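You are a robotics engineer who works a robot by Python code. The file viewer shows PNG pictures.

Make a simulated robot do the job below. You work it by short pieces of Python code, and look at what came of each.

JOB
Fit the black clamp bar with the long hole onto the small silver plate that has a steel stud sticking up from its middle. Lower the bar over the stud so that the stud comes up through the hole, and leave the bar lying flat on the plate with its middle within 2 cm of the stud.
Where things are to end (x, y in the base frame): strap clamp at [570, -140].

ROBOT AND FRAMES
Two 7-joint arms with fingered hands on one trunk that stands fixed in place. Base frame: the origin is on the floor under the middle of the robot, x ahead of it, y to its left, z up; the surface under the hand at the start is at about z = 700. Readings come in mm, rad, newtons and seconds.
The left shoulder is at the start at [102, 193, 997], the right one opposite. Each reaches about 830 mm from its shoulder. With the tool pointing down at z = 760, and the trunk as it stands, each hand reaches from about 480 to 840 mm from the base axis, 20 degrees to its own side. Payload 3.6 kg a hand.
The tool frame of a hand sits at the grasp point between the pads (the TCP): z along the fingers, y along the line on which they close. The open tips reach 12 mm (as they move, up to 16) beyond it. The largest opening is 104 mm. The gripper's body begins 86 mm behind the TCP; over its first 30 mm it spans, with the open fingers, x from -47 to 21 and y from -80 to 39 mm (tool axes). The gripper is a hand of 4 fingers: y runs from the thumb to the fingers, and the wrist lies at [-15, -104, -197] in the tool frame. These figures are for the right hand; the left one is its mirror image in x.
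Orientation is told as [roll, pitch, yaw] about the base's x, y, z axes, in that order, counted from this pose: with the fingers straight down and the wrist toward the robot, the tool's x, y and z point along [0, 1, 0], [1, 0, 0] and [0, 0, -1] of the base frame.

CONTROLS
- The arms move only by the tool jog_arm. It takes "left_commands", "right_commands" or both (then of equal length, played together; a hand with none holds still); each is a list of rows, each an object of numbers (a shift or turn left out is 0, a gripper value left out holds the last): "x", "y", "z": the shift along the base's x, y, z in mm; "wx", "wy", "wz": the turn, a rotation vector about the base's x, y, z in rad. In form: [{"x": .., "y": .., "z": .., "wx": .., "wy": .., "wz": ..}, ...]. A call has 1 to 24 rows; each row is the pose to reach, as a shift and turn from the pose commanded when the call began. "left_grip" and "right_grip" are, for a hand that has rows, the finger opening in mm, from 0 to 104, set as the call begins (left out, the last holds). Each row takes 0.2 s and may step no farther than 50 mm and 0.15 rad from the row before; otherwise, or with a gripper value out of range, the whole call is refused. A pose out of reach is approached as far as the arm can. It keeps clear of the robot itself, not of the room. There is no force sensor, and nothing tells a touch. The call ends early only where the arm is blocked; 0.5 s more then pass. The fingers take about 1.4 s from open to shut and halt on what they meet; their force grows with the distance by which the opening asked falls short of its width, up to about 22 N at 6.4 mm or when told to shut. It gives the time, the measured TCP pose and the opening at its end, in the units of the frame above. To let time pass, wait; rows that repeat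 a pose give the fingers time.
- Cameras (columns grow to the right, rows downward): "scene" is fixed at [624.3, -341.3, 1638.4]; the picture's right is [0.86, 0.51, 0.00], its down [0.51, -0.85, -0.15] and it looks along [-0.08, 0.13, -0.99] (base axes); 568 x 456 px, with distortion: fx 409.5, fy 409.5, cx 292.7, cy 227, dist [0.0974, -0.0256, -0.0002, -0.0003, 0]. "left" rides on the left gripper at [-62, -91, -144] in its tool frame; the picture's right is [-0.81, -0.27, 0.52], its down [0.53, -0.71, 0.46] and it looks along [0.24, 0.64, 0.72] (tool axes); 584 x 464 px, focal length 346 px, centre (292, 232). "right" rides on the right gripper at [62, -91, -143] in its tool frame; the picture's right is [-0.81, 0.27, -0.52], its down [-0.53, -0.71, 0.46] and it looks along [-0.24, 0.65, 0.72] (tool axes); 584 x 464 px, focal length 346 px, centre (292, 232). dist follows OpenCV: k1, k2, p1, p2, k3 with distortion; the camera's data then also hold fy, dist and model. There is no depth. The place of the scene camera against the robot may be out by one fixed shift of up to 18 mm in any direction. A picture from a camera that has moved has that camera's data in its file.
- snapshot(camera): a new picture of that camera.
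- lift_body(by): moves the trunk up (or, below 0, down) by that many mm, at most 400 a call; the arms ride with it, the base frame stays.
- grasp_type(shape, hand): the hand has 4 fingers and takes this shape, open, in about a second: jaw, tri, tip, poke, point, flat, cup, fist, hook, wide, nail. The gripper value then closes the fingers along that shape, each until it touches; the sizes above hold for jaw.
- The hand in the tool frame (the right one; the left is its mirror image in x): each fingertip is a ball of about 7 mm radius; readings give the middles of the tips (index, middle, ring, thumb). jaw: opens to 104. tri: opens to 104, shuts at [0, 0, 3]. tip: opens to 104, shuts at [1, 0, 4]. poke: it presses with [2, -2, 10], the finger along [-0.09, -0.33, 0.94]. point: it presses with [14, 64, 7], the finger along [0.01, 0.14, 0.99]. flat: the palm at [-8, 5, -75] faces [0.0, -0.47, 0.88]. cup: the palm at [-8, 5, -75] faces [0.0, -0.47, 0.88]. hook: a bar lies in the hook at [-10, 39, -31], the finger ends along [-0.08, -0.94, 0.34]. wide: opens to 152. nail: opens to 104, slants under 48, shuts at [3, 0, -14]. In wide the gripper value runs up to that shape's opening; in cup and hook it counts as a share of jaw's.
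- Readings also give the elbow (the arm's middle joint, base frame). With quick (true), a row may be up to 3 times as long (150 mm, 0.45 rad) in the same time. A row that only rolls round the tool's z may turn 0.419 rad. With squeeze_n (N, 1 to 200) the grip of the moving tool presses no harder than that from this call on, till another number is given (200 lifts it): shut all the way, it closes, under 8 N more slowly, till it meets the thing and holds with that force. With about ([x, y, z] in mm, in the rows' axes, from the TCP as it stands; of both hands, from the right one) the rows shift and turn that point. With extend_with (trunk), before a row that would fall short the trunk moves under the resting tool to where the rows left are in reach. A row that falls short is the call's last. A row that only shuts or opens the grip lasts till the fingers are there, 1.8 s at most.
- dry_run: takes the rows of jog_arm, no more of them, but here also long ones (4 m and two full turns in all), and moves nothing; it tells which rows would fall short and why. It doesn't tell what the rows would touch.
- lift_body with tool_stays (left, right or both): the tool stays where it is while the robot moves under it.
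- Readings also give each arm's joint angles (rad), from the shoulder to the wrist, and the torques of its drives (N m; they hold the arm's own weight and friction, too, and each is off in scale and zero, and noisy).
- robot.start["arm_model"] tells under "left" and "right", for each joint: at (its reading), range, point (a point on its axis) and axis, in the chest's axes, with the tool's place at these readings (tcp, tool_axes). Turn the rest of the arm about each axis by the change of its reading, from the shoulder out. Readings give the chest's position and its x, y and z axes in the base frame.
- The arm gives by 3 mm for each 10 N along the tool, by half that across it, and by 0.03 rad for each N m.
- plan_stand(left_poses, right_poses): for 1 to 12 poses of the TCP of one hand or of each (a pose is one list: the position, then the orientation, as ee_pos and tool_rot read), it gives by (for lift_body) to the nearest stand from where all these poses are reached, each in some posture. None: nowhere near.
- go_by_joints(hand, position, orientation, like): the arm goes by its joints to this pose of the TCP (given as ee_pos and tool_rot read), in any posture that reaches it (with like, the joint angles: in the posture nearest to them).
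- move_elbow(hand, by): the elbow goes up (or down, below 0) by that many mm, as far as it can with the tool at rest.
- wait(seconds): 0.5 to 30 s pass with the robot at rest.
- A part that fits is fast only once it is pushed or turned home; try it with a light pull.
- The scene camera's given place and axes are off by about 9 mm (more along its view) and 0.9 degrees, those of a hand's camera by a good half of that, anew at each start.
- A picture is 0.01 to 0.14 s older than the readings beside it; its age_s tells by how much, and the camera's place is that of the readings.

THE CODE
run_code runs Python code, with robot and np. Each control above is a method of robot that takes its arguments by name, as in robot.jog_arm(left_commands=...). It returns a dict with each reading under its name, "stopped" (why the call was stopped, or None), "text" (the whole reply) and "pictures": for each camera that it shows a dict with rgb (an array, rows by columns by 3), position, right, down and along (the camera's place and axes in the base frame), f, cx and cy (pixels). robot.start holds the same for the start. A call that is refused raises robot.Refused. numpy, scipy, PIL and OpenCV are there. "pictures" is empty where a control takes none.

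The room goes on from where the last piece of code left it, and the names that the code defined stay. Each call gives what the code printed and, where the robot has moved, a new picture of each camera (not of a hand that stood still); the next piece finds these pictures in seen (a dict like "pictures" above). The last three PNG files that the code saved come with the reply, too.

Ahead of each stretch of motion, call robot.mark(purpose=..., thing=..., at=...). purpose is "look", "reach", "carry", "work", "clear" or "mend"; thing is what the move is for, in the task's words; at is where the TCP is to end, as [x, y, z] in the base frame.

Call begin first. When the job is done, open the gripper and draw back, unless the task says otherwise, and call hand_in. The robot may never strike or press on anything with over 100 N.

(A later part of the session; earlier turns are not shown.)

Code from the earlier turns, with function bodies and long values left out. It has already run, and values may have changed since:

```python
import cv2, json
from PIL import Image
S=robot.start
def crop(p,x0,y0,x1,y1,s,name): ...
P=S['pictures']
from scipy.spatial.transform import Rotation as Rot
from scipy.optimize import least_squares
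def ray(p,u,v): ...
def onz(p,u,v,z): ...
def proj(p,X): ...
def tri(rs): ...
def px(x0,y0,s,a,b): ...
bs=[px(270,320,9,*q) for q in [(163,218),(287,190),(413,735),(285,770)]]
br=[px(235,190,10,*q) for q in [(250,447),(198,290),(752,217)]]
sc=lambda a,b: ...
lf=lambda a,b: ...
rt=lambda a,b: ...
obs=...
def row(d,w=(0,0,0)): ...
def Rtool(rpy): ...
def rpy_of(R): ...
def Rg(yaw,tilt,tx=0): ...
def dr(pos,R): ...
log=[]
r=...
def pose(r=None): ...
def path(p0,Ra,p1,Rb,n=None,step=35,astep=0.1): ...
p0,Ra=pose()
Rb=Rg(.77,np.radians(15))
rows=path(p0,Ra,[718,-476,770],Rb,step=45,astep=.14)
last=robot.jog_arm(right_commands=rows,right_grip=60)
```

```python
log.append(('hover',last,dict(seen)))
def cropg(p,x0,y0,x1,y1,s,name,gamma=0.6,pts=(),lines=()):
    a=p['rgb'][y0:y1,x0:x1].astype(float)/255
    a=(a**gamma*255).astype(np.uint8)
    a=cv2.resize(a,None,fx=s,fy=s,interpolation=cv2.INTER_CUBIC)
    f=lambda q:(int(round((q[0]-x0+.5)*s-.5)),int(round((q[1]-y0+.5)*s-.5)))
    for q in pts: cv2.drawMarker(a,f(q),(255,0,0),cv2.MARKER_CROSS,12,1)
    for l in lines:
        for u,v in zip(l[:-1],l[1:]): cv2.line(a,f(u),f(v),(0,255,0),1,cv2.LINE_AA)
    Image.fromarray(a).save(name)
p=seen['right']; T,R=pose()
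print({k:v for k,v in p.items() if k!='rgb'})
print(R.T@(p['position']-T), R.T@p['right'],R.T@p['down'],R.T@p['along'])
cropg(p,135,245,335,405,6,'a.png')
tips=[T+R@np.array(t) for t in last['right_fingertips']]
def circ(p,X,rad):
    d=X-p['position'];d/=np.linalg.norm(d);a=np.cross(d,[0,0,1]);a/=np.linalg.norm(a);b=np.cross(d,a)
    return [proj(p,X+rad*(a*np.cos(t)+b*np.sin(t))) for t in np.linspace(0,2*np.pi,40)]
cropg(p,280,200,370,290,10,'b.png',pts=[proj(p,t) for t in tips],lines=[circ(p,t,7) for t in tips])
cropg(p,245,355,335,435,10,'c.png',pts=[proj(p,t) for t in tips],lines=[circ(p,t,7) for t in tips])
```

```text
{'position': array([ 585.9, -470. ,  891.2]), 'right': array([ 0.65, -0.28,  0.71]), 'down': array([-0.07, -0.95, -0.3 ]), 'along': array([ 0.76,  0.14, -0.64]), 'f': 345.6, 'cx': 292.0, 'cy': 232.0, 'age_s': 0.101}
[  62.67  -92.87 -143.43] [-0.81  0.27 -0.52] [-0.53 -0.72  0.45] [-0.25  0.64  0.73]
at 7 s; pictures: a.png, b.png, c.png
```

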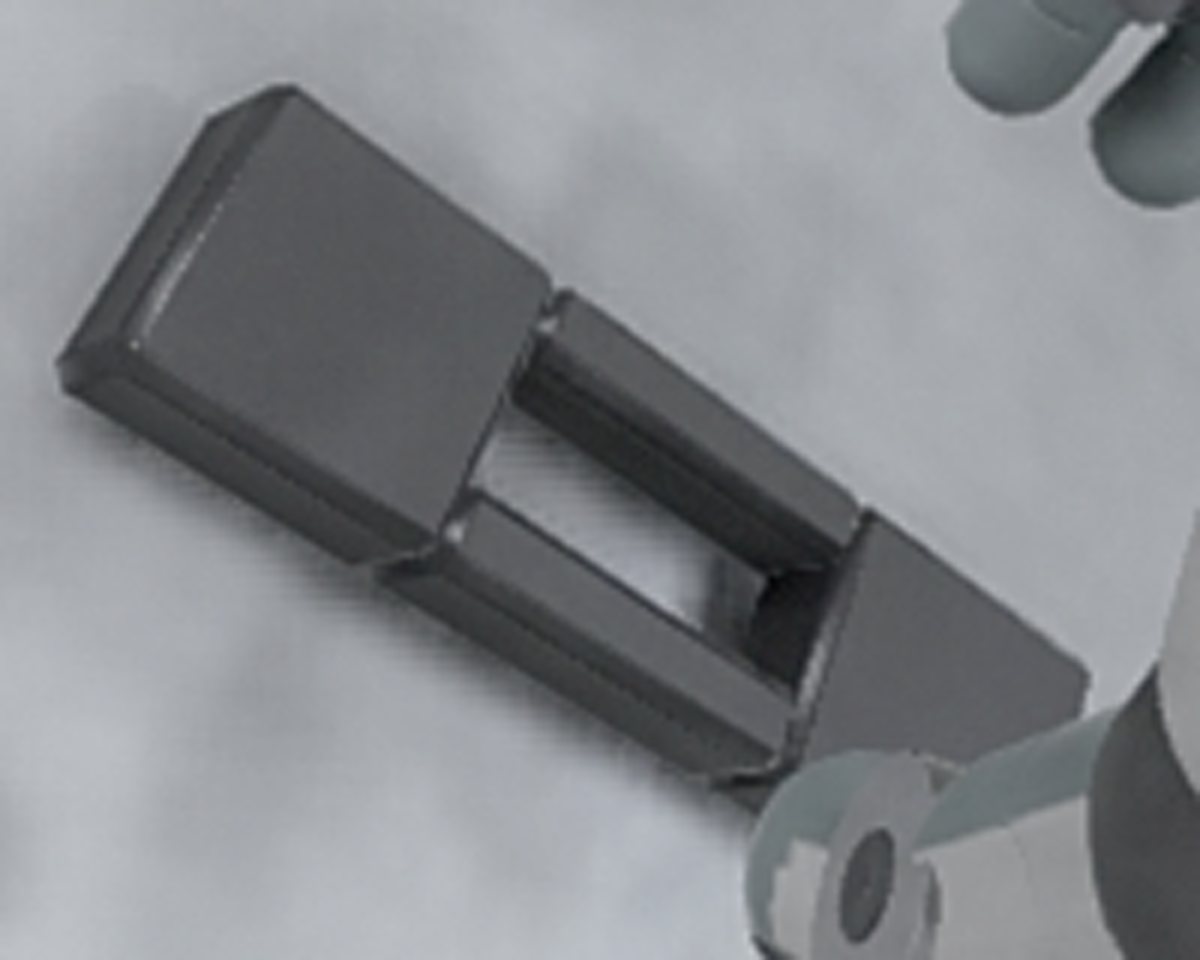

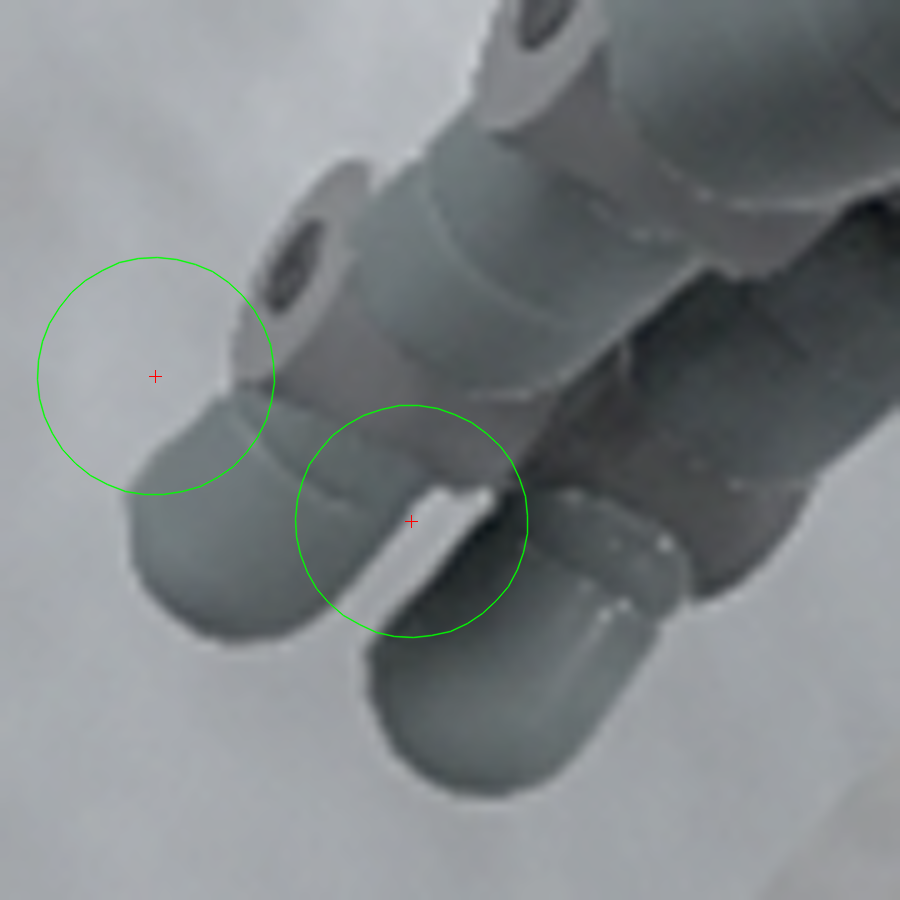

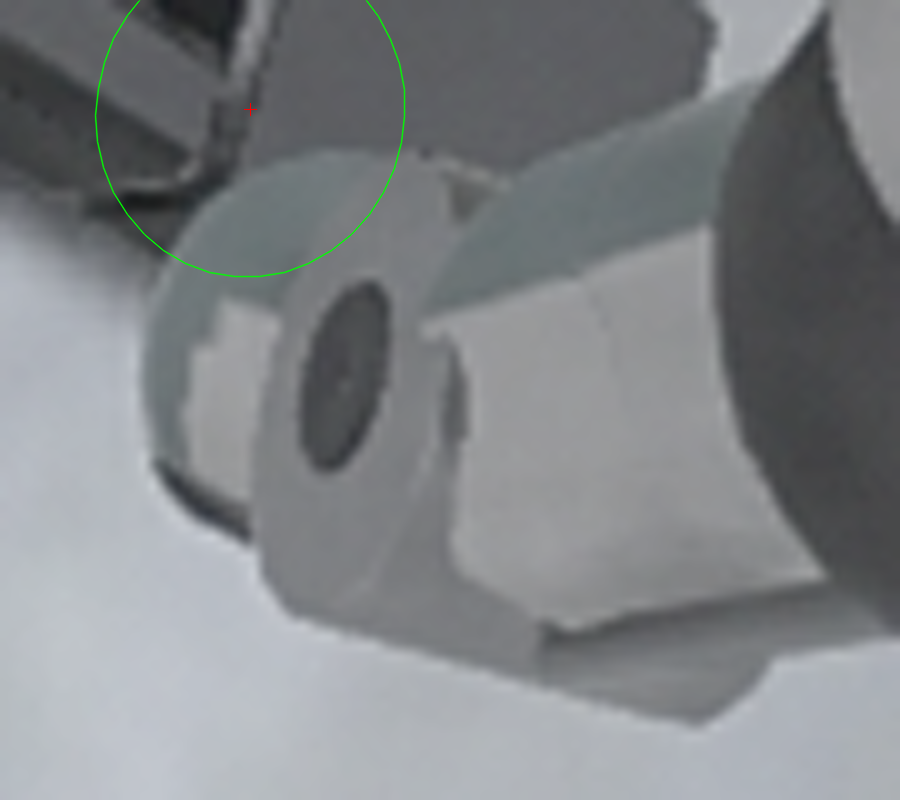

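```python
from scipy.ndimage import map_coordinates, gaussian_filter
from scipy.spatial import ConvexHull
for tag,rd,pics in log:
    T,R=pose(rd); p=pics['right']
    print(tag,R.T@(p['position']-T), np.round(np.array([R.T@p['right'],R.T@p['down'],R.T@p['along']]).ravel()*1000))
def gray(p): return p['rgb'].astype(float).mean(2)
def corr(p,e):
    # e: 3 shift (cam axes, mm), 3 rot (cam axes, rad)
    C=np.array([p['right'],p['down'],p['along']]).T
    U,_,V=np.linalg.svd(C); C=U@V
    C2=C@Rot.from_rotvec(e[3:6]).as_matrix()
    q=dict(p); q['position']=np.array(p['position'])+C@e[:3]; q['right'],q['down'],q['along']=C2.T
    return q
def projN(p,X): return proj(p,np.atleast_2d(X)).T
def blob(p,uv,rad):
    g=gray(p); u,v=uv
    for _ in range(3):
        x0,y0=int(round(u))-rad,int(round(v))-rad
        a=g[max(y0,0):y0+2*rad+1,max(x0,0):x0+2*rad+1]
        yy,xx=np.mgrid[max(y0,0):max(y0,0)+a.shape[0],max(x0,0):max(x0,0)+a.shape[1]]
        bg=np.median(np.r_[a[0],a[-1],a[:,0],a[:,-1]]); lo=a.min()
        w=np.clip((bg-a)/(bg-lo)*1.6-0.3,0,1)
        u,v=(w*xx).sum()/w.sum(),(w*yy).sum()/w.sum()
    return np.array([u,v])
L0,L1,L2=[l[2] for l in log]
lo=lambda a,b:px(0,5,8,a,b)
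pobs=[]  # (camname, pic, feature, uv, sigma)
for k in 'ABCD': pobs.append(('scene',L0['scene'],k,blob(L0['scene'],obs[k]['scene'],3),.3))
for k in 'BC': pobs.append(('left',L0['left'],k,blob(L0['left'],obs[k]['left'],8),.5))
pobs.append(('left',L0['left'],'A',np.array(obs['A']['left']),.5))
for k in 'CD': pobs.append(('right',L0['right'],k,blob(L0['right'],obs[k]['right'],7),.4))
pobs.append(('right',L1['right'],'C',blob(L1['right'],lo(472,211),8),.4))
pobs.append(('right',L1['right'],'D',blob(L1['right'],lo(511,595),8),.4))
for k in ('stud','cA','cB','cC','cD'):
    for c,q in obs[k].items(): pobs.append((c,L0[c],k,np.array(q),.6))
pobs.append(('right',L1['right'],'cD',np.array(lo(684,727)),.6))
pobs.append(('right',L1['right'],'cDb',np.array(lo(667,910)),.6))
pobs.append(('right',L0['right'],'cDb',np.array(rt(683,815)),.6))
for o in pobs: print(o[0],o[2],o[3])
for i,(tag,rd,pics) in enumerate(log[:2]):
    T,R=pose(rd); p=pics['right']
    tips=[T+R@np.array(t) for t in rd['right_fingertips']]
    cropg(p,290,190,390,280,9,'ab'[i]+'.png',pts=[proj(p,t) for t in tips],lines=[circ(p,t,7) for t in tips])
p=L0['left']; T=np.array(S['left_ee_pos']); R=Rtool(S['left_tool_rot'])
tips=[T+R@np.array(t) for t in S['left_fingertips']]
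cropg(p,200,175,300,265,9,'c.png',pts=[proj(p,t) for t in tips],lines=[circ(p,t,7) for t in tips])
```

```text
start [  61.75  -93.56 -141.64] [-809.  276. -519. -535. -712.  455. -244.  646.  723.]
low [  60.15  -91.46 -142.84] [-810.  275. -519. -534. -713.  455. -245.  646.  724.]
hover [  62.67  -92.87 -143.43] [-810.  274. -518. -532. -715.  453. -246.  643.  725.]
scene A [303.94 182.04]
scene B [330.35 178.36]
scene C [336.64 217.66]
scene D [309.78 221.24]
left B [467.92 360.07]
left C [502.7  265.81]
left A [555.4 398.2]
right C [ 57.05 136.48]
right D [ 60.49 176.88]
right C [58.54 31.05]
right D [63.48 79.09]
scene stud [320.65 197.85]
left stud [525.4 316.8]
right stud [  9.11 139.33]
scene cA [296.75 176.75]
left cA [575.8 431. ]
scene cB [336.35 171.15]
left cB [444.  368.2]
scene cC [344.55 223.35]
left cC [490.  247.4]
scene cD [303.85 228.75]
right cD [ 76.44 187.89]
right cD [85.06 95.44]
right cDb [ 82.94 118.31]
right cDb [ 75.44 200.11]
at 7 s; pictures: a.png, b.png, c.png
```

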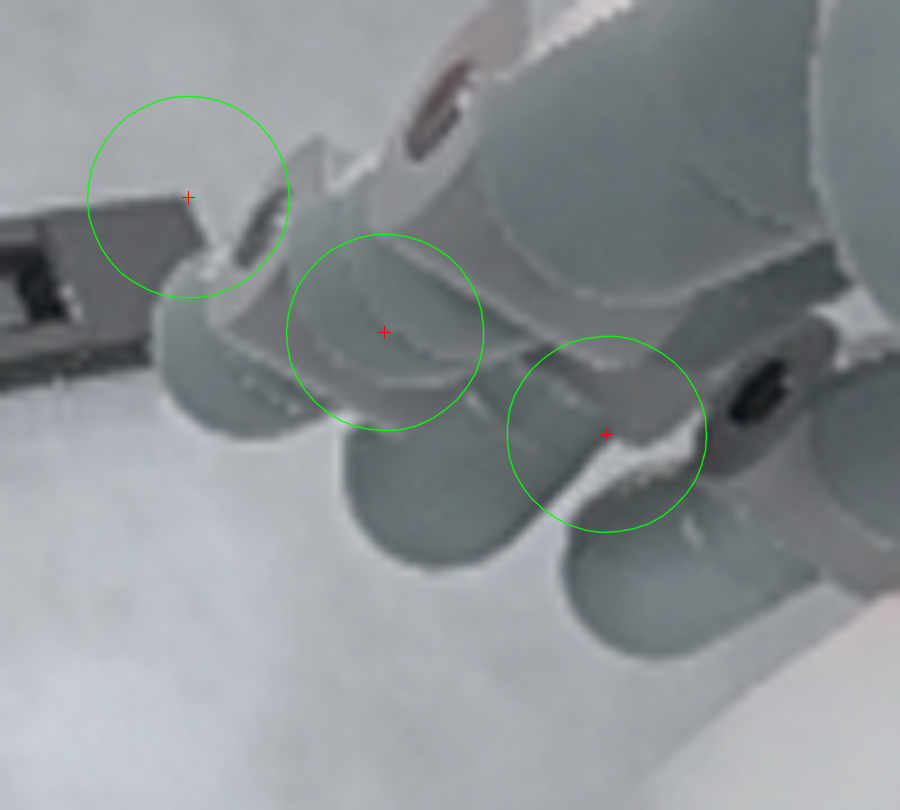

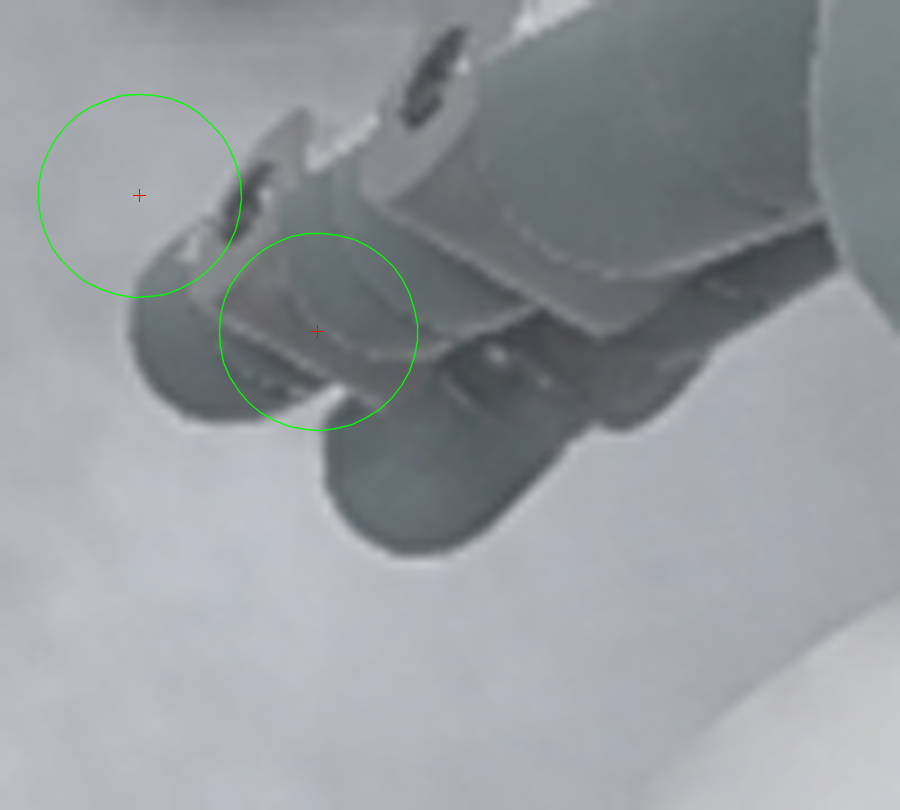

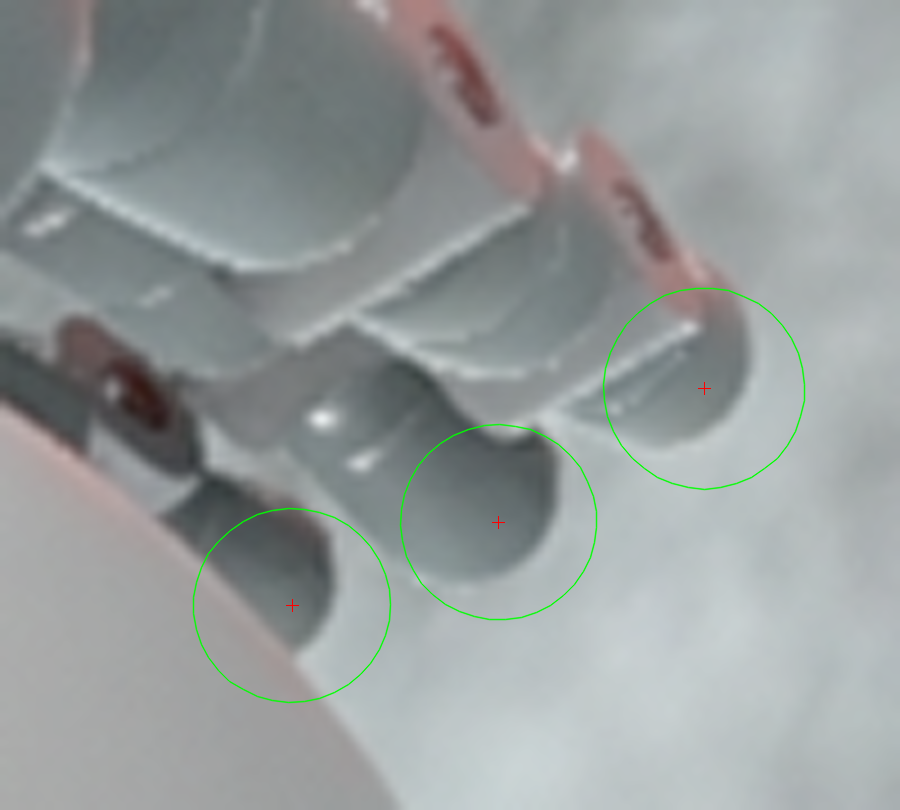

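```python
# mean nominal camera pose in tool frame
def camtool(rd,p,side='right'):
    T=np.array(rd[side+'_ee_pos']);R=Rtool(rd[side+'_tool_rot'])
    return R.T@(p['position']-T), R.T@np.array([p['right'],p['down'],p['along']]).T
cs=[camtool(rd,pics['right']) for _,rd,pics in log]
cpos=np.mean([c[0] for c in cs]+[np.array([62,-91,-143.])]*3,0); cC=np.mean([c[1] for c in cs],0)
camT={'right':dict(position=cpos,right=cC[:,0],down=cC[:,1],along=cC[:,2],f=345.6,cx=292.,cy=232.)}
cl=camtool(S,L0['left'],'left'); print(cl[0])
camT['left']=dict(position=np.array([-62,-91,-143.7]),right=cl[1][:,0],down=cl[1][:,1],along=cl[1][:,2],f=345.6,cx=292.,cy=232.)
tobs=[]
for i,q in enumerate([(252,340),(442,471),(661,562)]): tobs.append(('right',S['right_fingertips'][i],px(290,190,9,*q)))
for i,q in enumerate([(229,325),(421,459)]): tobs.append(('right',log[1][1]['right_fingertips'][i],px(290,190,9,*q)))
for i,q in enumerate([(245,527),(483,680)]): tobs.append(('right',log[2][1]['right_fingertips'][i],px(280,200,10,*q)))
for i,q in enumerate([(651,348),(461,484),(236,570)]): tobs.append(('left',S['left_fingertips'][i],px(200,175,9,*q)))
def boxv(L,W,H,b):
    V=[]
    for sx in(-1,1):
      for sy in(-1,1):
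        for sz in(-1,1):
            c=np.array([sx*(L/2-b),sy*(W/2-b),sz*(H/2-b)])
            for d in [(1,0,0),(0,1,0),(0,0,1),(.7071,.7071,0),(.7071,0,.7071),(0,.7071,.7071)]:
                V.append(c+b*np.array(d)*[sx,sy,sz])
    return np.array(V)
def hull(uv):
    h=ConvexHull(uv); return uv[h.vertices],h.equations
def edgepts(p,uv,mask,srch=3,minlen=4,sig=.6,thr=12):
    g=gaussian_filter(gray(p),sig); V,_=hull(uv); c=V.mean(0); out=[]
    for a,b in zip(V,np.roll(V,-1,0)):
        l=np.linalg.norm(b-a)
        if l<minlen: continue
        t=(b-a)/l; n=np.array([t[1],-t[0]]); n*=np.sign(n@(a-c))
        for s in np.arange(1.5,l-1.4,1.5):
            q=a+s*t
            if not mask(q): continue
            ds=np.arange(-srch,srch+.01,.1); pr=map_coordinates(g,[q[1]+ds*n[1],q[0]+ds*n[0]],order=3,mode='nearest')
            gr=np.gradient(pr,.1); k=gr.argmax()
            if gr[k]>thr and 0<k<len(ds)-1: out.append(q+ds[k]*n)
    return np.array(out)
def hulld(uv,pts):
    _,E=hull(uv); return (pts@E[:,:2].T+E[:,2]).max(1)
names=['er','el','es','zt','bar','dim','plate','pd']
x0=dict(er=np.zeros(6),el=np.zeros(6),es=np.zeros(6),zt=np.array([698.]),bar=np.array([731,-486,-.80]),dim=np.array([126,31,15.]),
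        plate=np.array([573,-143,-.89]),pd=np.array([60,45,47,32,29,26.]))
rviews=[L0['right'],L1['right'],L2['right']]
def mkvec(x0,nv): return np.concatenate([x0[k] for k in names]+[np.zeros(6*nv)])
def unpack(v):
    o={};i=0
    for k in names: o[k]=v[i:i+len(x0[k])]; i+=len(x0[k])
    o['pv']=v[i:].reshape(-1,6); return o
def cam(o,c,p):
    q=corr(p,o[{'right':'er','left':'el','scene':'es'}[c]])
    for i,pp in enumerate(rviews):
        if pp is p: q=corr(q,o['pv'][i])
    return q
def Rz(a): return Rot.from_rotvec([0,0,a]).as_matrix()
def barV(o): return boxv(*o['dim'],1.5)@Rz(o['bar'][2]).T+[o['bar'][0],o['bar'][1],o['zt'][0]+o['dim'][2]/2]
def feat(o,k):
    a,b,ha,hb,th,sh=o['pd']
    loc={'A':(-ha,-hb,th),'B':(-ha,hb,th),'C':(ha,hb,th),'D':(ha,-hb,th),'cA':(-a,-b,th),'cB':(-a,b,th),'cC':(a,b,th),'cD':(a,-b,th),'cDb':(a,-b,0),'stud':(0,0,th+sh)}[k]
    return Rz(o['plate'][2])@np.array(loc)+[o['plate'][0],o['plate'][1],o['zt'][0]]
hv=lambda a,b:px(135,245,6,a,b); l1=lambda a,b:px(290,145,10,a,b)
def barpt(o,s): 
    return Rz(o['bar'][2])@(np.array(s)*(o['dim']/2-.6))+[o['bar'][0],o['bar'][1],o['zt'][0]+o['dim'][2]/2]
cobs=[('scene',L0['scene'],(-1,-1,1),bs[0]),('scene',L0['scene'],(-1,1,1),bs[1]),('scene',L0['scene'],(1,1,1),bs[2]),('scene',L0['scene'],(1,-1,1),bs[3]),
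('right',L0['right'],(-1,-1,1),br[0]),('right',L0['right'],(-1,1,1),br[1]),('right',L0['right'],(1,1,1),br[2]),
('right',L1['right'],(-1,1,1),l1(143,180)),('right',L1['right'],(1,1,1),l1(752,172)),('right',L1['right'],(1,-1,1),l1(838,328)),('right',L1['right'],(-1,-1,-1),l1(180,436)),('right',L1['right'],(-1,1,-1),l1(88,243)),
('right',L2['right'],(-1,1,1),hv(290,84)),('right',L2['right'],(1,1,1),hv(1090,676)),('right',L2['right'],(-1,-1,-1),hv(55,375)),('right',L2['right'],(-1,-1,1),hv(132,348))]
eobs=[]
def res(v,tipw=1,cw=1):
    o=unpack(v); r=[]
    for k,(s1,s2) in dict(er=(5,.009),el=(5,.009),es=(10,.016)).items(): r+=[o[k][:3]/s1,o[k][3:]/s2]
    r+=[(o['pv'][:,:3]/.7).ravel(),(o['pv'][:,3:]/.0015).ravel()]
    for c,p,k,uv,s in pobs: r.append((proj(cam(o,c,p),feat(o,k))-uv)/s)
    for c,t,uv in tobs: r.append(tipw*(proj(corr(camT[c],o['er' if c=='right' else 'el']),t)-uv)/1.5)
    for c,p,s,uv in cobs: r.append(cw*(proj(cam(o,c,p),barpt(o,s))-uv)/1.)
    V=barV(o)
    for c,p,pts in eobs: r.append(hulld(projN(cam(o,c,p),V),pts)/1.0)
    return np.concatenate(r)
def solve(v,**kw):
    s=least_squares(res,v,kwargs=kw,x_scale='jac',loss='soft_l1',f_scale=2)
    sd=np.sqrt(np.diag(np.linalg.inv(s.jac.T@s.jac)))
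    o=unpack(s.x); d=unpack(sd)
    print('cost',s.cost,len(s.fun))
    for k in names: print(k,np.array2string(o[k],precision=3),'+-',np.array2string(d[k],precision=3))
    return s.x
v=solve(mkvec(x0,3))
print('no tips'); _=solve(v,tipw=0)
```

```text
[ -62.2  -90.6 -145. ]
cost 12.673203481043977 138
er [ -4.278 -10.722  -0.442  -0.011  -0.005   0.001] +- [0.983 1.128 2.587 0.004 0.004 0.004]
el [ 2.687  1.779  3.89   0.001 -0.002 -0.002] +- [1.731 1.53  2.49  0.007 0.007 0.004]
es [-2.182  1.243 10.443  0.003 -0.008 -0.008] +- [8.14  7.588 3.441 0.008 0.009 0.005]
zt [703.781] +- [2.796]
bar [ 721.637 -482.902   -0.788] +- [2.999 0.97  0.008]
dim [122.349  30.16   15.582] +- [1.467 0.651 1.069]
plate [ 566.677 -145.096   -0.887] +- [1.925 1.139 0.005]
pd [59.953 45.084 45.041 30.036 28.503 23.513] +- [0.385 0.317 0.288 0.209 0.814 1.001]
no tips
cost 7.8031636054955325 138
er [-1.145 -4.025 -2.325 -0.004 -0.002  0.003] +- [2.836 3.401 3.453 0.005 0.004 0.005]
el [ 2.994  0.699  0.975  0.001 -0.001 -0.004] +- [3.142 2.96  3.517 0.007 0.007 0.007]
es [-3.066  1.842  0.461 -0.    -0.01  -0.01 ] +- [8.278 7.74  5.797 0.008 0.009 0.007]
zt [702.101] +- [4.873]
bar [ 724.263 -489.581   -0.787] +- [3.42  3.037 0.008]
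dim [124.189  30.614  15.895] +- [1.827 0.719 1.087]
plate [ 566.422 -147.84    -0.886] +- [2.307 2.233 0.006]
pd [60.664 45.633 45.565 30.431 28.723 23.445] +- [0.595 0.485 0.453 0.32  0.841 1.011]
at 7 s; pictures: none, as the robot has not moved
```

```python
masks=[('scene',L0['scene'],lambda q:True),('right',L0['right'],lambda q:q[0]<303 or (q[1]<214.5 and q[0]<310)),
('right',L1['right'],lambda q:q[0]<338 or q[1]<175),
('right',L2['right'],lambda q:(q[0]<255 or q[1]<358))]
for it in range(3):
    o=unpack(v); eobs=[]
    for c,p,m in masks:
        eobs.append((c,p,edgepts(p,projN(cam(o,c,p),barV(o)),m,srch=2.5,thr=8)))
    v=solve(v,cw=.3) if it==2 else least_squares(res,v,kwargs=dict(cw=.3),x_scale='jac',loss='soft_l1',f_scale=2).x
o=unpack(v); print(o['pv'])
for (c,p,pts) in eobs: print(len(pts),np.std(hulld(projN(cam(o,c,p),barV(o)),pts)))
def barlines(o,q,slot=(42,16)):
    L,W,H=o['dim']; Rr=Rz(o['bar'][2]); c=np.array([o['bar'][0],o['bar'][1],o['zt'][0]])
    ls=[]
    for (l,w) in ((L,W),slot):
      for z in (0,H):
        ls.append([proj(q,c+Rr@np.array([sx*l/2,sy*w/2,z])) for sx,sy in((-1,-1),(-1,1),(1,1),(1,-1),(-1,-1))])
    return ls
cropg(L2['right'],135,245,335,405,6,'a.png',lines=barlines(o,cam(o,'right',L2['right'])),pts=eobs[3][2][::3])
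cropg(L1['right'],290,145,390,205,10,'b.png',lines=barlines(o,cam(o,'right',L1['right'])),pts=eobs[2][2][::2])
```

```text
cost 25.701653542179574 606
er [ -3.949 -10.892  -0.78   -0.011  -0.006   0.002] +- [0.919 1.082 2.532 0.004 0.003 0.003]
el [ 2.651  1.729  3.407  0.001 -0.001 -0.002] +- [1.716 1.517 2.319 0.006 0.007 0.004]
es [-1.069  0.763 12.642  0.003 -0.01  -0.008] +- [8.035 7.411 2.747 0.008 0.009 0.005]
zt [704.902] +- [2.339]
bar [ 720.567 -482.753   -0.788] +- [2.708 0.865 0.005]
dim [122.44   31.075  14.875] +- [1.052 0.369 0.599]
plate [ 565.978 -145.153   -0.887] +- [1.756 1.006 0.005]
pd [59.78  44.977 44.913 29.963 28.532 23.555] +- [0.359 0.3   0.272 0.196 0.764 0.99 ]
[[ 0.36  0.36  0.12 -0.    0.    0.  ]
 [-0.54 -0.02 -0.23  0.   -0.   -0.  ]
 [ 0.48 -0.14  0.08  0.    0.   -0.  ]]
92 0.11510499996546682
78 0.13395272952861106
82 0.15113530207878062
216 0.35265272773176454
at 7 s; pictures: a.png, b.png
```

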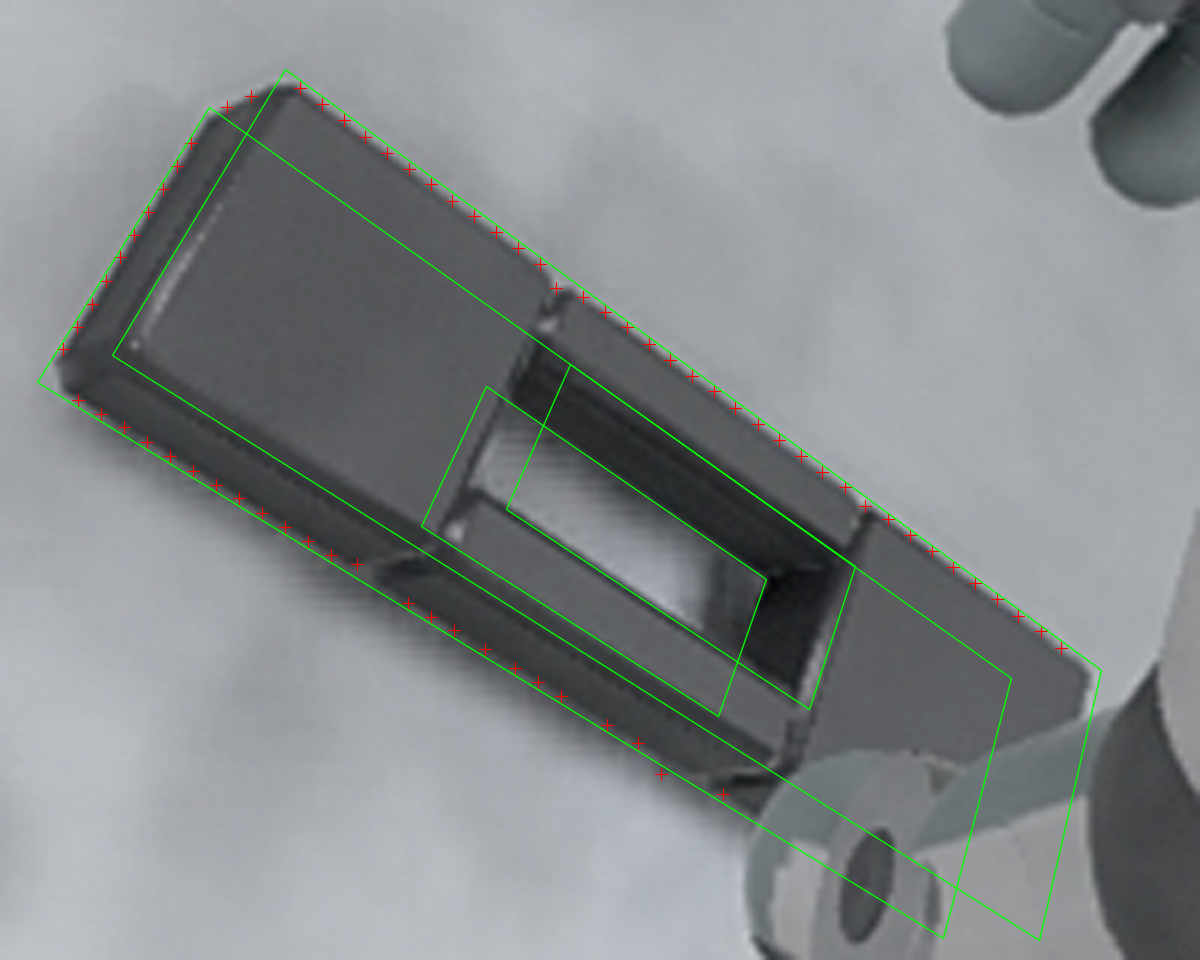

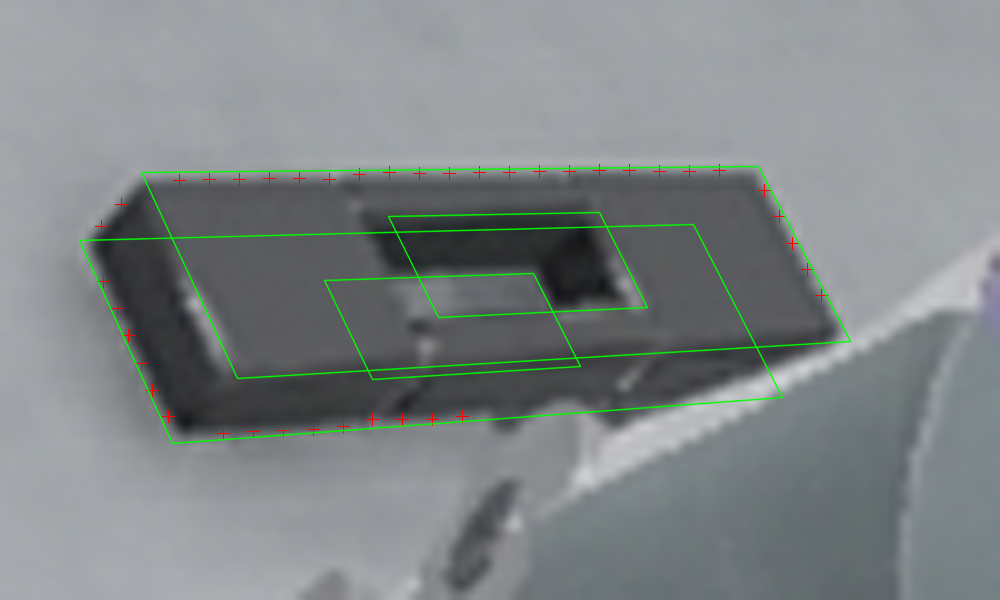

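```python
def tipsW(rd,side='right'):
    T=np.array(rd[side+'_ee_pos']);R=Rtool(rd[side+'_tool_rot']); return [T+R@np.array(t) for t in rd[side+'_fingertips']]
q=cam(o,'scene',L0['scene'])
def show(p,q,tips,box,s,name,extra=()):
    cropg(p,*box,s,name,pts=[proj(q,t) for t in tips],lines=[circ(q,t,7) for t in tips]+list(extra),gamma=.8)
show(L2['scene'],q,tipsW(log[2][1]),(280,335,350,410),12,'a.png')
show(L1['scene'],q,tipsW(log[1][1]),(165,260,230,320),12,'b.png')
show(L0['scene'],q,tipsW(S,'left'),(320,90,425,165),9,'c.png')
```

```text
at 7 s; pictures: a.png, b.png, c.png
```

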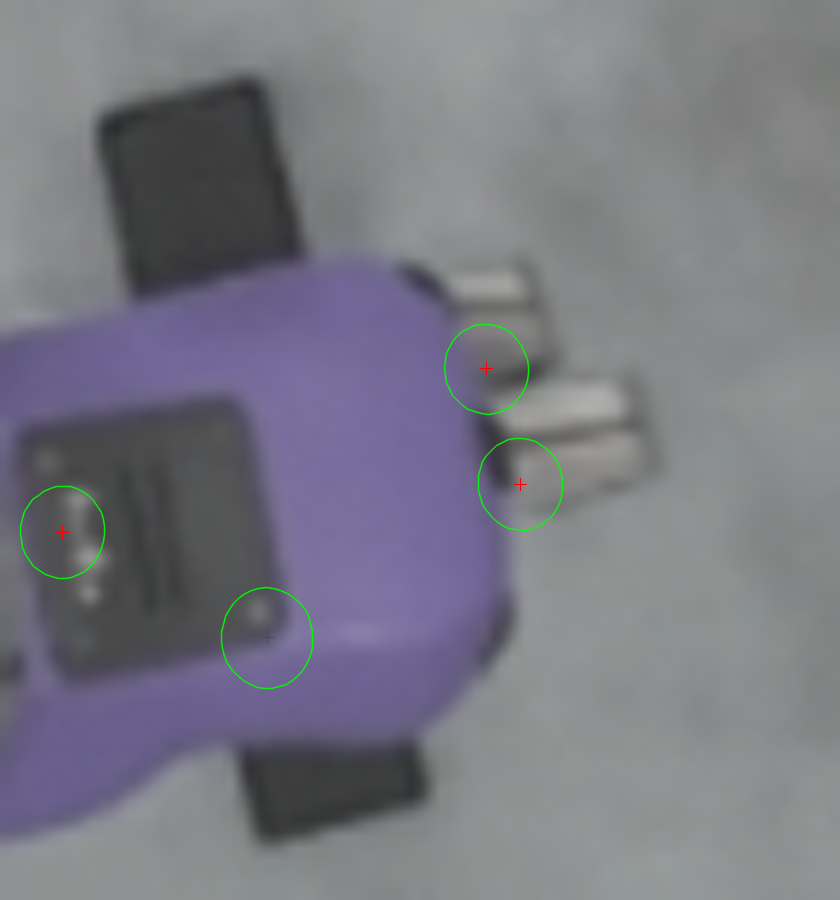

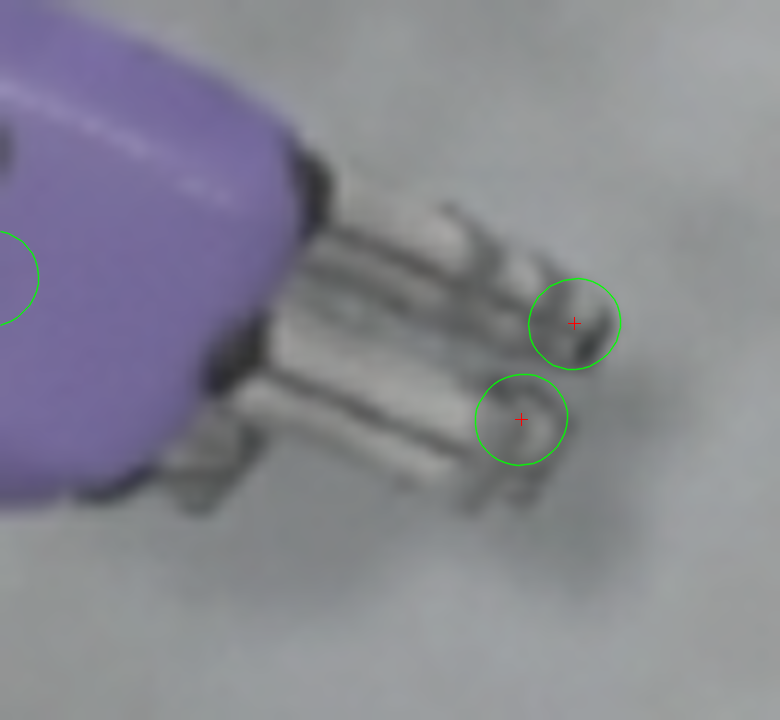

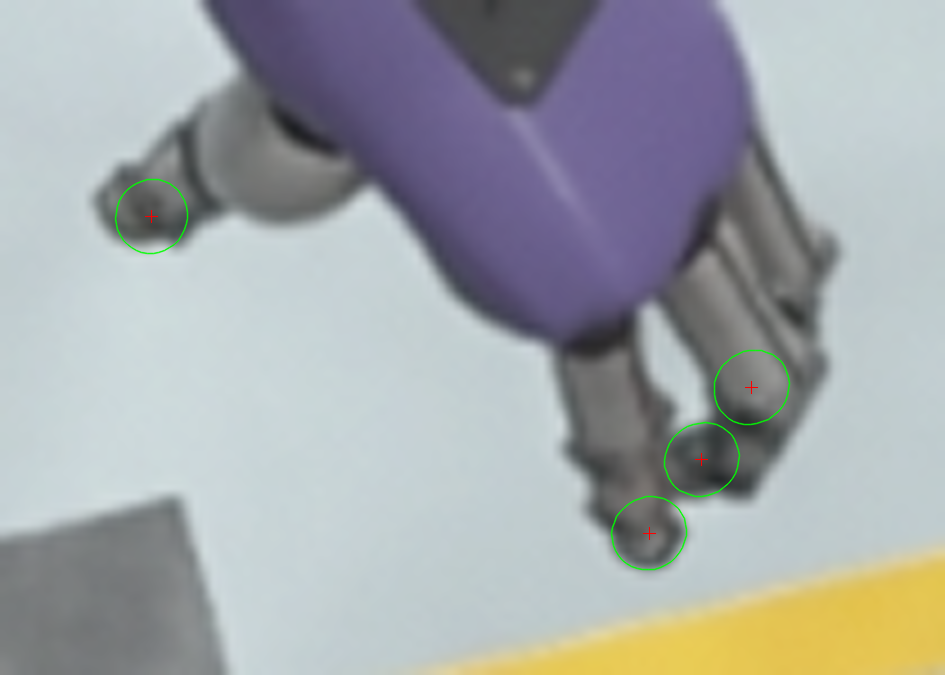

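```python
sobs=[(tipsW(S,'left')[0],px(320,90,9,649,533)),(tipsW(S,'left')[3],px(320,90,9,150,213)),(tipsW(log[1][1])[0],px(165,260,12,570,326))]
res0=res
def res(v,**kw):
    o=unpack(v); q=cam(o,'scene',L0['scene'])
    return np.concatenate([res0(v,**kw)]+[(proj(q,X)-uv)/.9 for X,uv in sobs]+[(o['zt']-700)/6])
v=solve(v,cw=.3); o=unpack(v)
p0,Ra=pose()
for t in (10,11,12,13,14):
    Rb=Rg(.783,np.radians(t)); w=Rot.from_matrix(Rb@Ra.T).as_rotvec()
    rows=[row(np.array([720,-480,750])-p0,w*.5)]+[row(np.array(q)-p0,w) for q in ([722,-483,732],[722,-483,714],[722,-483,735],[700,-440,760])]
    print(t,robot.dry_run(right_commands=rows)['text'].split('\n')[0][:150])
```

```text
cost 26.098939782622438 613
er [ -3.817 -10.802  -0.25   -0.011  -0.007   0.002] +- [0.831 0.893 1.65  0.004 0.003 0.003]
el [ 2.649  1.679  3.87   0.    -0.001 -0.002] +- [1.7   1.47  1.985 0.006 0.006 0.004]
es [-1.308  0.041 13.264  0.002 -0.009 -0.008] +- [6.051 5.244 2.179 0.006 0.007 0.003]
zt [704.375] +- [1.791]
bar [ 721.017 -482.698   -0.788] +- [1.835 0.822 0.004]
dim [122.408  31.094  14.894] +- [0.96  0.349 0.596]
plate [ 566.357 -145.053   -0.887] +- [1.195 0.843 0.004]
pd [59.797 44.999 44.917 29.979 28.573 23.575] +- [0.322 0.28  0.244 0.181 0.753 0.985]
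10 right hand would fall short: row 2, 4 (row 2: the arm is stretched; short by 5.0 mm and 0.017 rad; another posture of the arm reaches the last pose; w
11 every row is in reach
12 every row is in reach
13 every row is in reach
14 every row is in reach
at 7 s; pictures: scene
```

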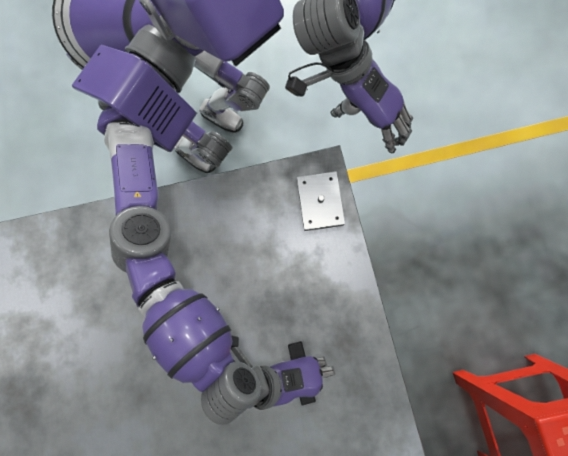

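```python
def toolfromcam(o,p):
    q=cam(o,'right',p); ct=corr(camT['right'],o['er'])
    Cw=np.array([q['right'],q['down'],q['along']]).T; Ct=np.array([ct['right'],ct['down'],ct['along']]).T
    R=Cw@Ct.T; return q['position']-R@ct['position'],R
for (tag,rd,pics) in log:
    T,R=toolfromcam(o,pics['right']); print(tag,T,rd['right_ee_pos'],np.round(rpy_of(R)*1000),rd['right_tool_rot'])
p0,Ra=toolfromcam(o,L2['right']); Ra=pose()[1]
Rb=Rg(.783,np.radians(12.5))
tgt=np.array([721,-482.7,723])
w=Rot.from_matrix(Rb@Ra.T).as_rotvec(); d=tgt-p0
rows=[row(d*[a,a,b],w*b) for a,b in ((.4,.2),(.85,.5),(1,.78),(1,.94),(1,1))]
print(d,w,robot.dry_run(right_commands=rows)['text'])
last=robot.jog_arm(right_commands=rows,right_grip=50); print(last['text'])
```

```text
start [ 426.47 -425.87  996.56] [428.2, -425.3, 997.7] [ 0. -0. -0.] [0.001, 0.0, -0.001]
low [ 426.73 -426.85  847.38] [426.5, -426.0, 847.5] [ 2. -1. -0.] [0.001, 0.0, -0.001]
hover [ 719.2  -475.68  769.28] [720.4, -475.3, 768.7] [-260.    1.  768.] [-0.26, 0.0, 0.77]
[  1.8   -7.02 -46.28] [0.03 0.03 0.01] every row is in reach
right fingertips at the last pose, as now bent (base frame): [[741.0, -451.0, 717.0], [754.0, -464.0, 721.0], [724.0, -497.0, 782.0], [694.0, -510.0, 720.0]]
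clock: 7.9
left_ee_pos: [578.9, -36.3, 928.6]
left_tool_rot: [0.0, 0.0, 0.0]
left_gripper_width: 103.7
left_shape: jaw
left_fingertips: [[-6.7, 58.0, 3.2], [11.9, 59.4, 4.1], [27.7, 60.3, 0.2], [-0.9, -58.2, 2.0]]
left_joint angles: [2.745, 0.122, -1.014, 1.426, 1.18, -2.019, 1.134]
left_joint torques: [12.9, 2.1, 5.2, -2.0, -0.53, 0.27, 0.1]
left_elbow: [434.0, 209.5, 952.9]
right_ee_pos: [720.1, -482.8, 722.5]
right_tool_rot: [-0.225, -0.001, 0.777]
right_gripper_width: 49.0
right_shape: tri
right_fingertips: [[9.1, 32.1, 4.4], [-8.9, 31.2, 3.8], [-25.3, -6.4, -54.8], [0.4, -32.6, 2.7]]
right_joint angles: [-0.375, 2.318, 0.89, 0.529, 2.58, -1.182, -1.33]
right_joint torques: [15.13, 3.46, 2.7, -1.66, 0.5, 0.44, 0.17]
right_elbow: [367.1, -405.8, 896.4]
right joints allow a turn about the tool's z of: [2.618, 0.0]
trunk travel left (down, up): [-75.0, 461.0]
chest position: [135.5, 0.5, 842.8]
chest axes: [[0.688, 0.0001, -0.7257], [0.0, 1.0, 0.0001], [0.7257, 0.0, 0.688]]
at 8 s; pictures: scene, right
```

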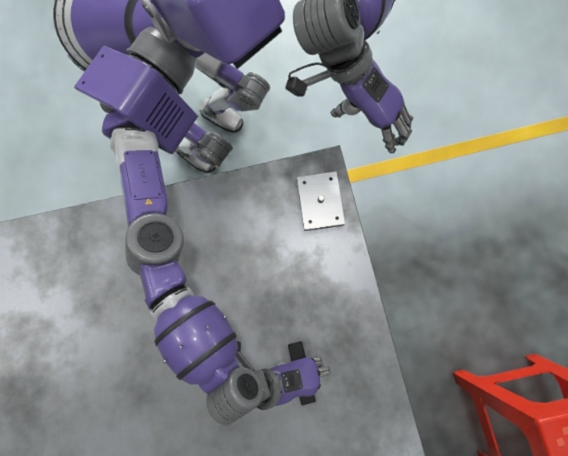

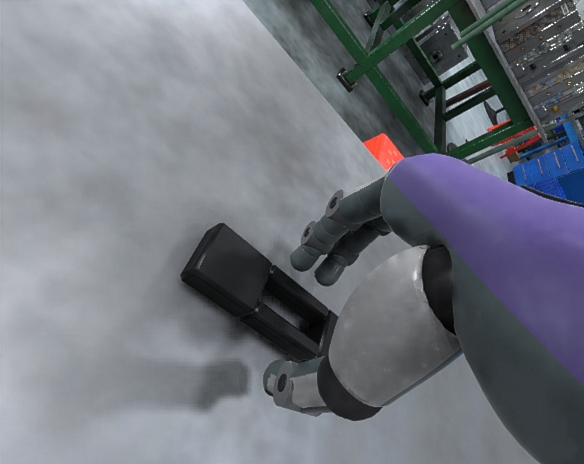

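```python
log.append(('pre',last,dict(seen))); L3=log[-1][2]
rviews.append(L3['right']); v=np.r_[v,np.zeros(6)]
masks.append(('right',L3['right'],lambda q:(q[0]<312 and q[1]<352) or (q[0]<325 and q[1]<320)))
def refit(v,n=2,**kw):
    global eobs
    for it in range(n):
        o=unpack(v); eobs=[]
        for c,p,m in masks: eobs.append((c,p,edgepts(p,projN(cam(o,c,p),barV(o)),m,srch=3 if it==0 else 2,thr=6)))
        v=solve(v,cw=.3) if it==n-1 else least_squares(res,v,kwargs=dict(cw=.3),x_scale='jac',loss='soft_l1',f_scale=2).x
    return v
v=refit(v,3); o=unpack(v); print(o['pv'])
for (c,p,pts) in eobs: print(len(pts),np.std(hulld(projN(cam(o,c,p),barV(o)),pts)))
q=cam(o,'right',L3['right']); T,R=toolfromcam(o,L3['right']); print(T,rpy_of(R)*1000)
tips=[T+R@np.array(t) for t in last['right_fingertips']]; print(np.array(tips))
cropg(L3['right'],170,210,370,410,5,'a.png',lines=barlines(o,q)+[circ(q,t,7) for t in tips],pts=eobs[-1][2][::3])
cropg(L3['right'],170,210,370,410,5,'b.png',gamma=.5)
```

```text
cost 29.799183450815235 811
er [ -3.925 -11.007  -0.281  -0.012  -0.006   0.002] +- [0.779 0.85  1.65  0.003 0.003 0.003]
el [ 2.668  1.628  4.358  0.    -0.002 -0.002] +- [1.699 1.463 1.968 0.006 0.006 0.004]
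es [-2.593 -1.044 12.325  0.    -0.008 -0.008] +- [5.983 5.188 2.132 0.006 0.007 0.003]
zt [703.452] +- [1.648]
bar [ 722.057 -483.272   -0.787] +- [1.761 0.683 0.004]
dim [123.11   31.367  14.423] +- [0.917 0.32  0.538]
plate [ 566.781 -144.838   -0.887] +- [1.164 0.816 0.004]
pd [59.879 45.071 44.981 30.021 28.609 23.655] +- [0.317 0.276 0.239 0.179 0.748 0.985]
[[ 0.37  0.25  0.12 -0.    0.    0.  ]
 [-0.58  0.   -0.09  0.   -0.   -0.  ]
 [ 0.54  0.32  0.51  0.    0.   -0.  ]
 [-0.17 -0.41 -0.55  0.   -0.    0.  ]]
92 0.11858829097539067
78 0.13712432384281456
82 0.1471758970447869
224 0.3049182521111688
184 0.2388834521874987
[ 718.62 -481.24  723.51] [-220.6    -0.76  780.21]
[[ 735.87 -453.03  717.25]
 [ 747.49 -466.06  721.77]
 [ 722.97 -494.8   782.51]
 [ 695.59 -504.32  720.76]]
at 8 s; pictures: a.png, b.png
```

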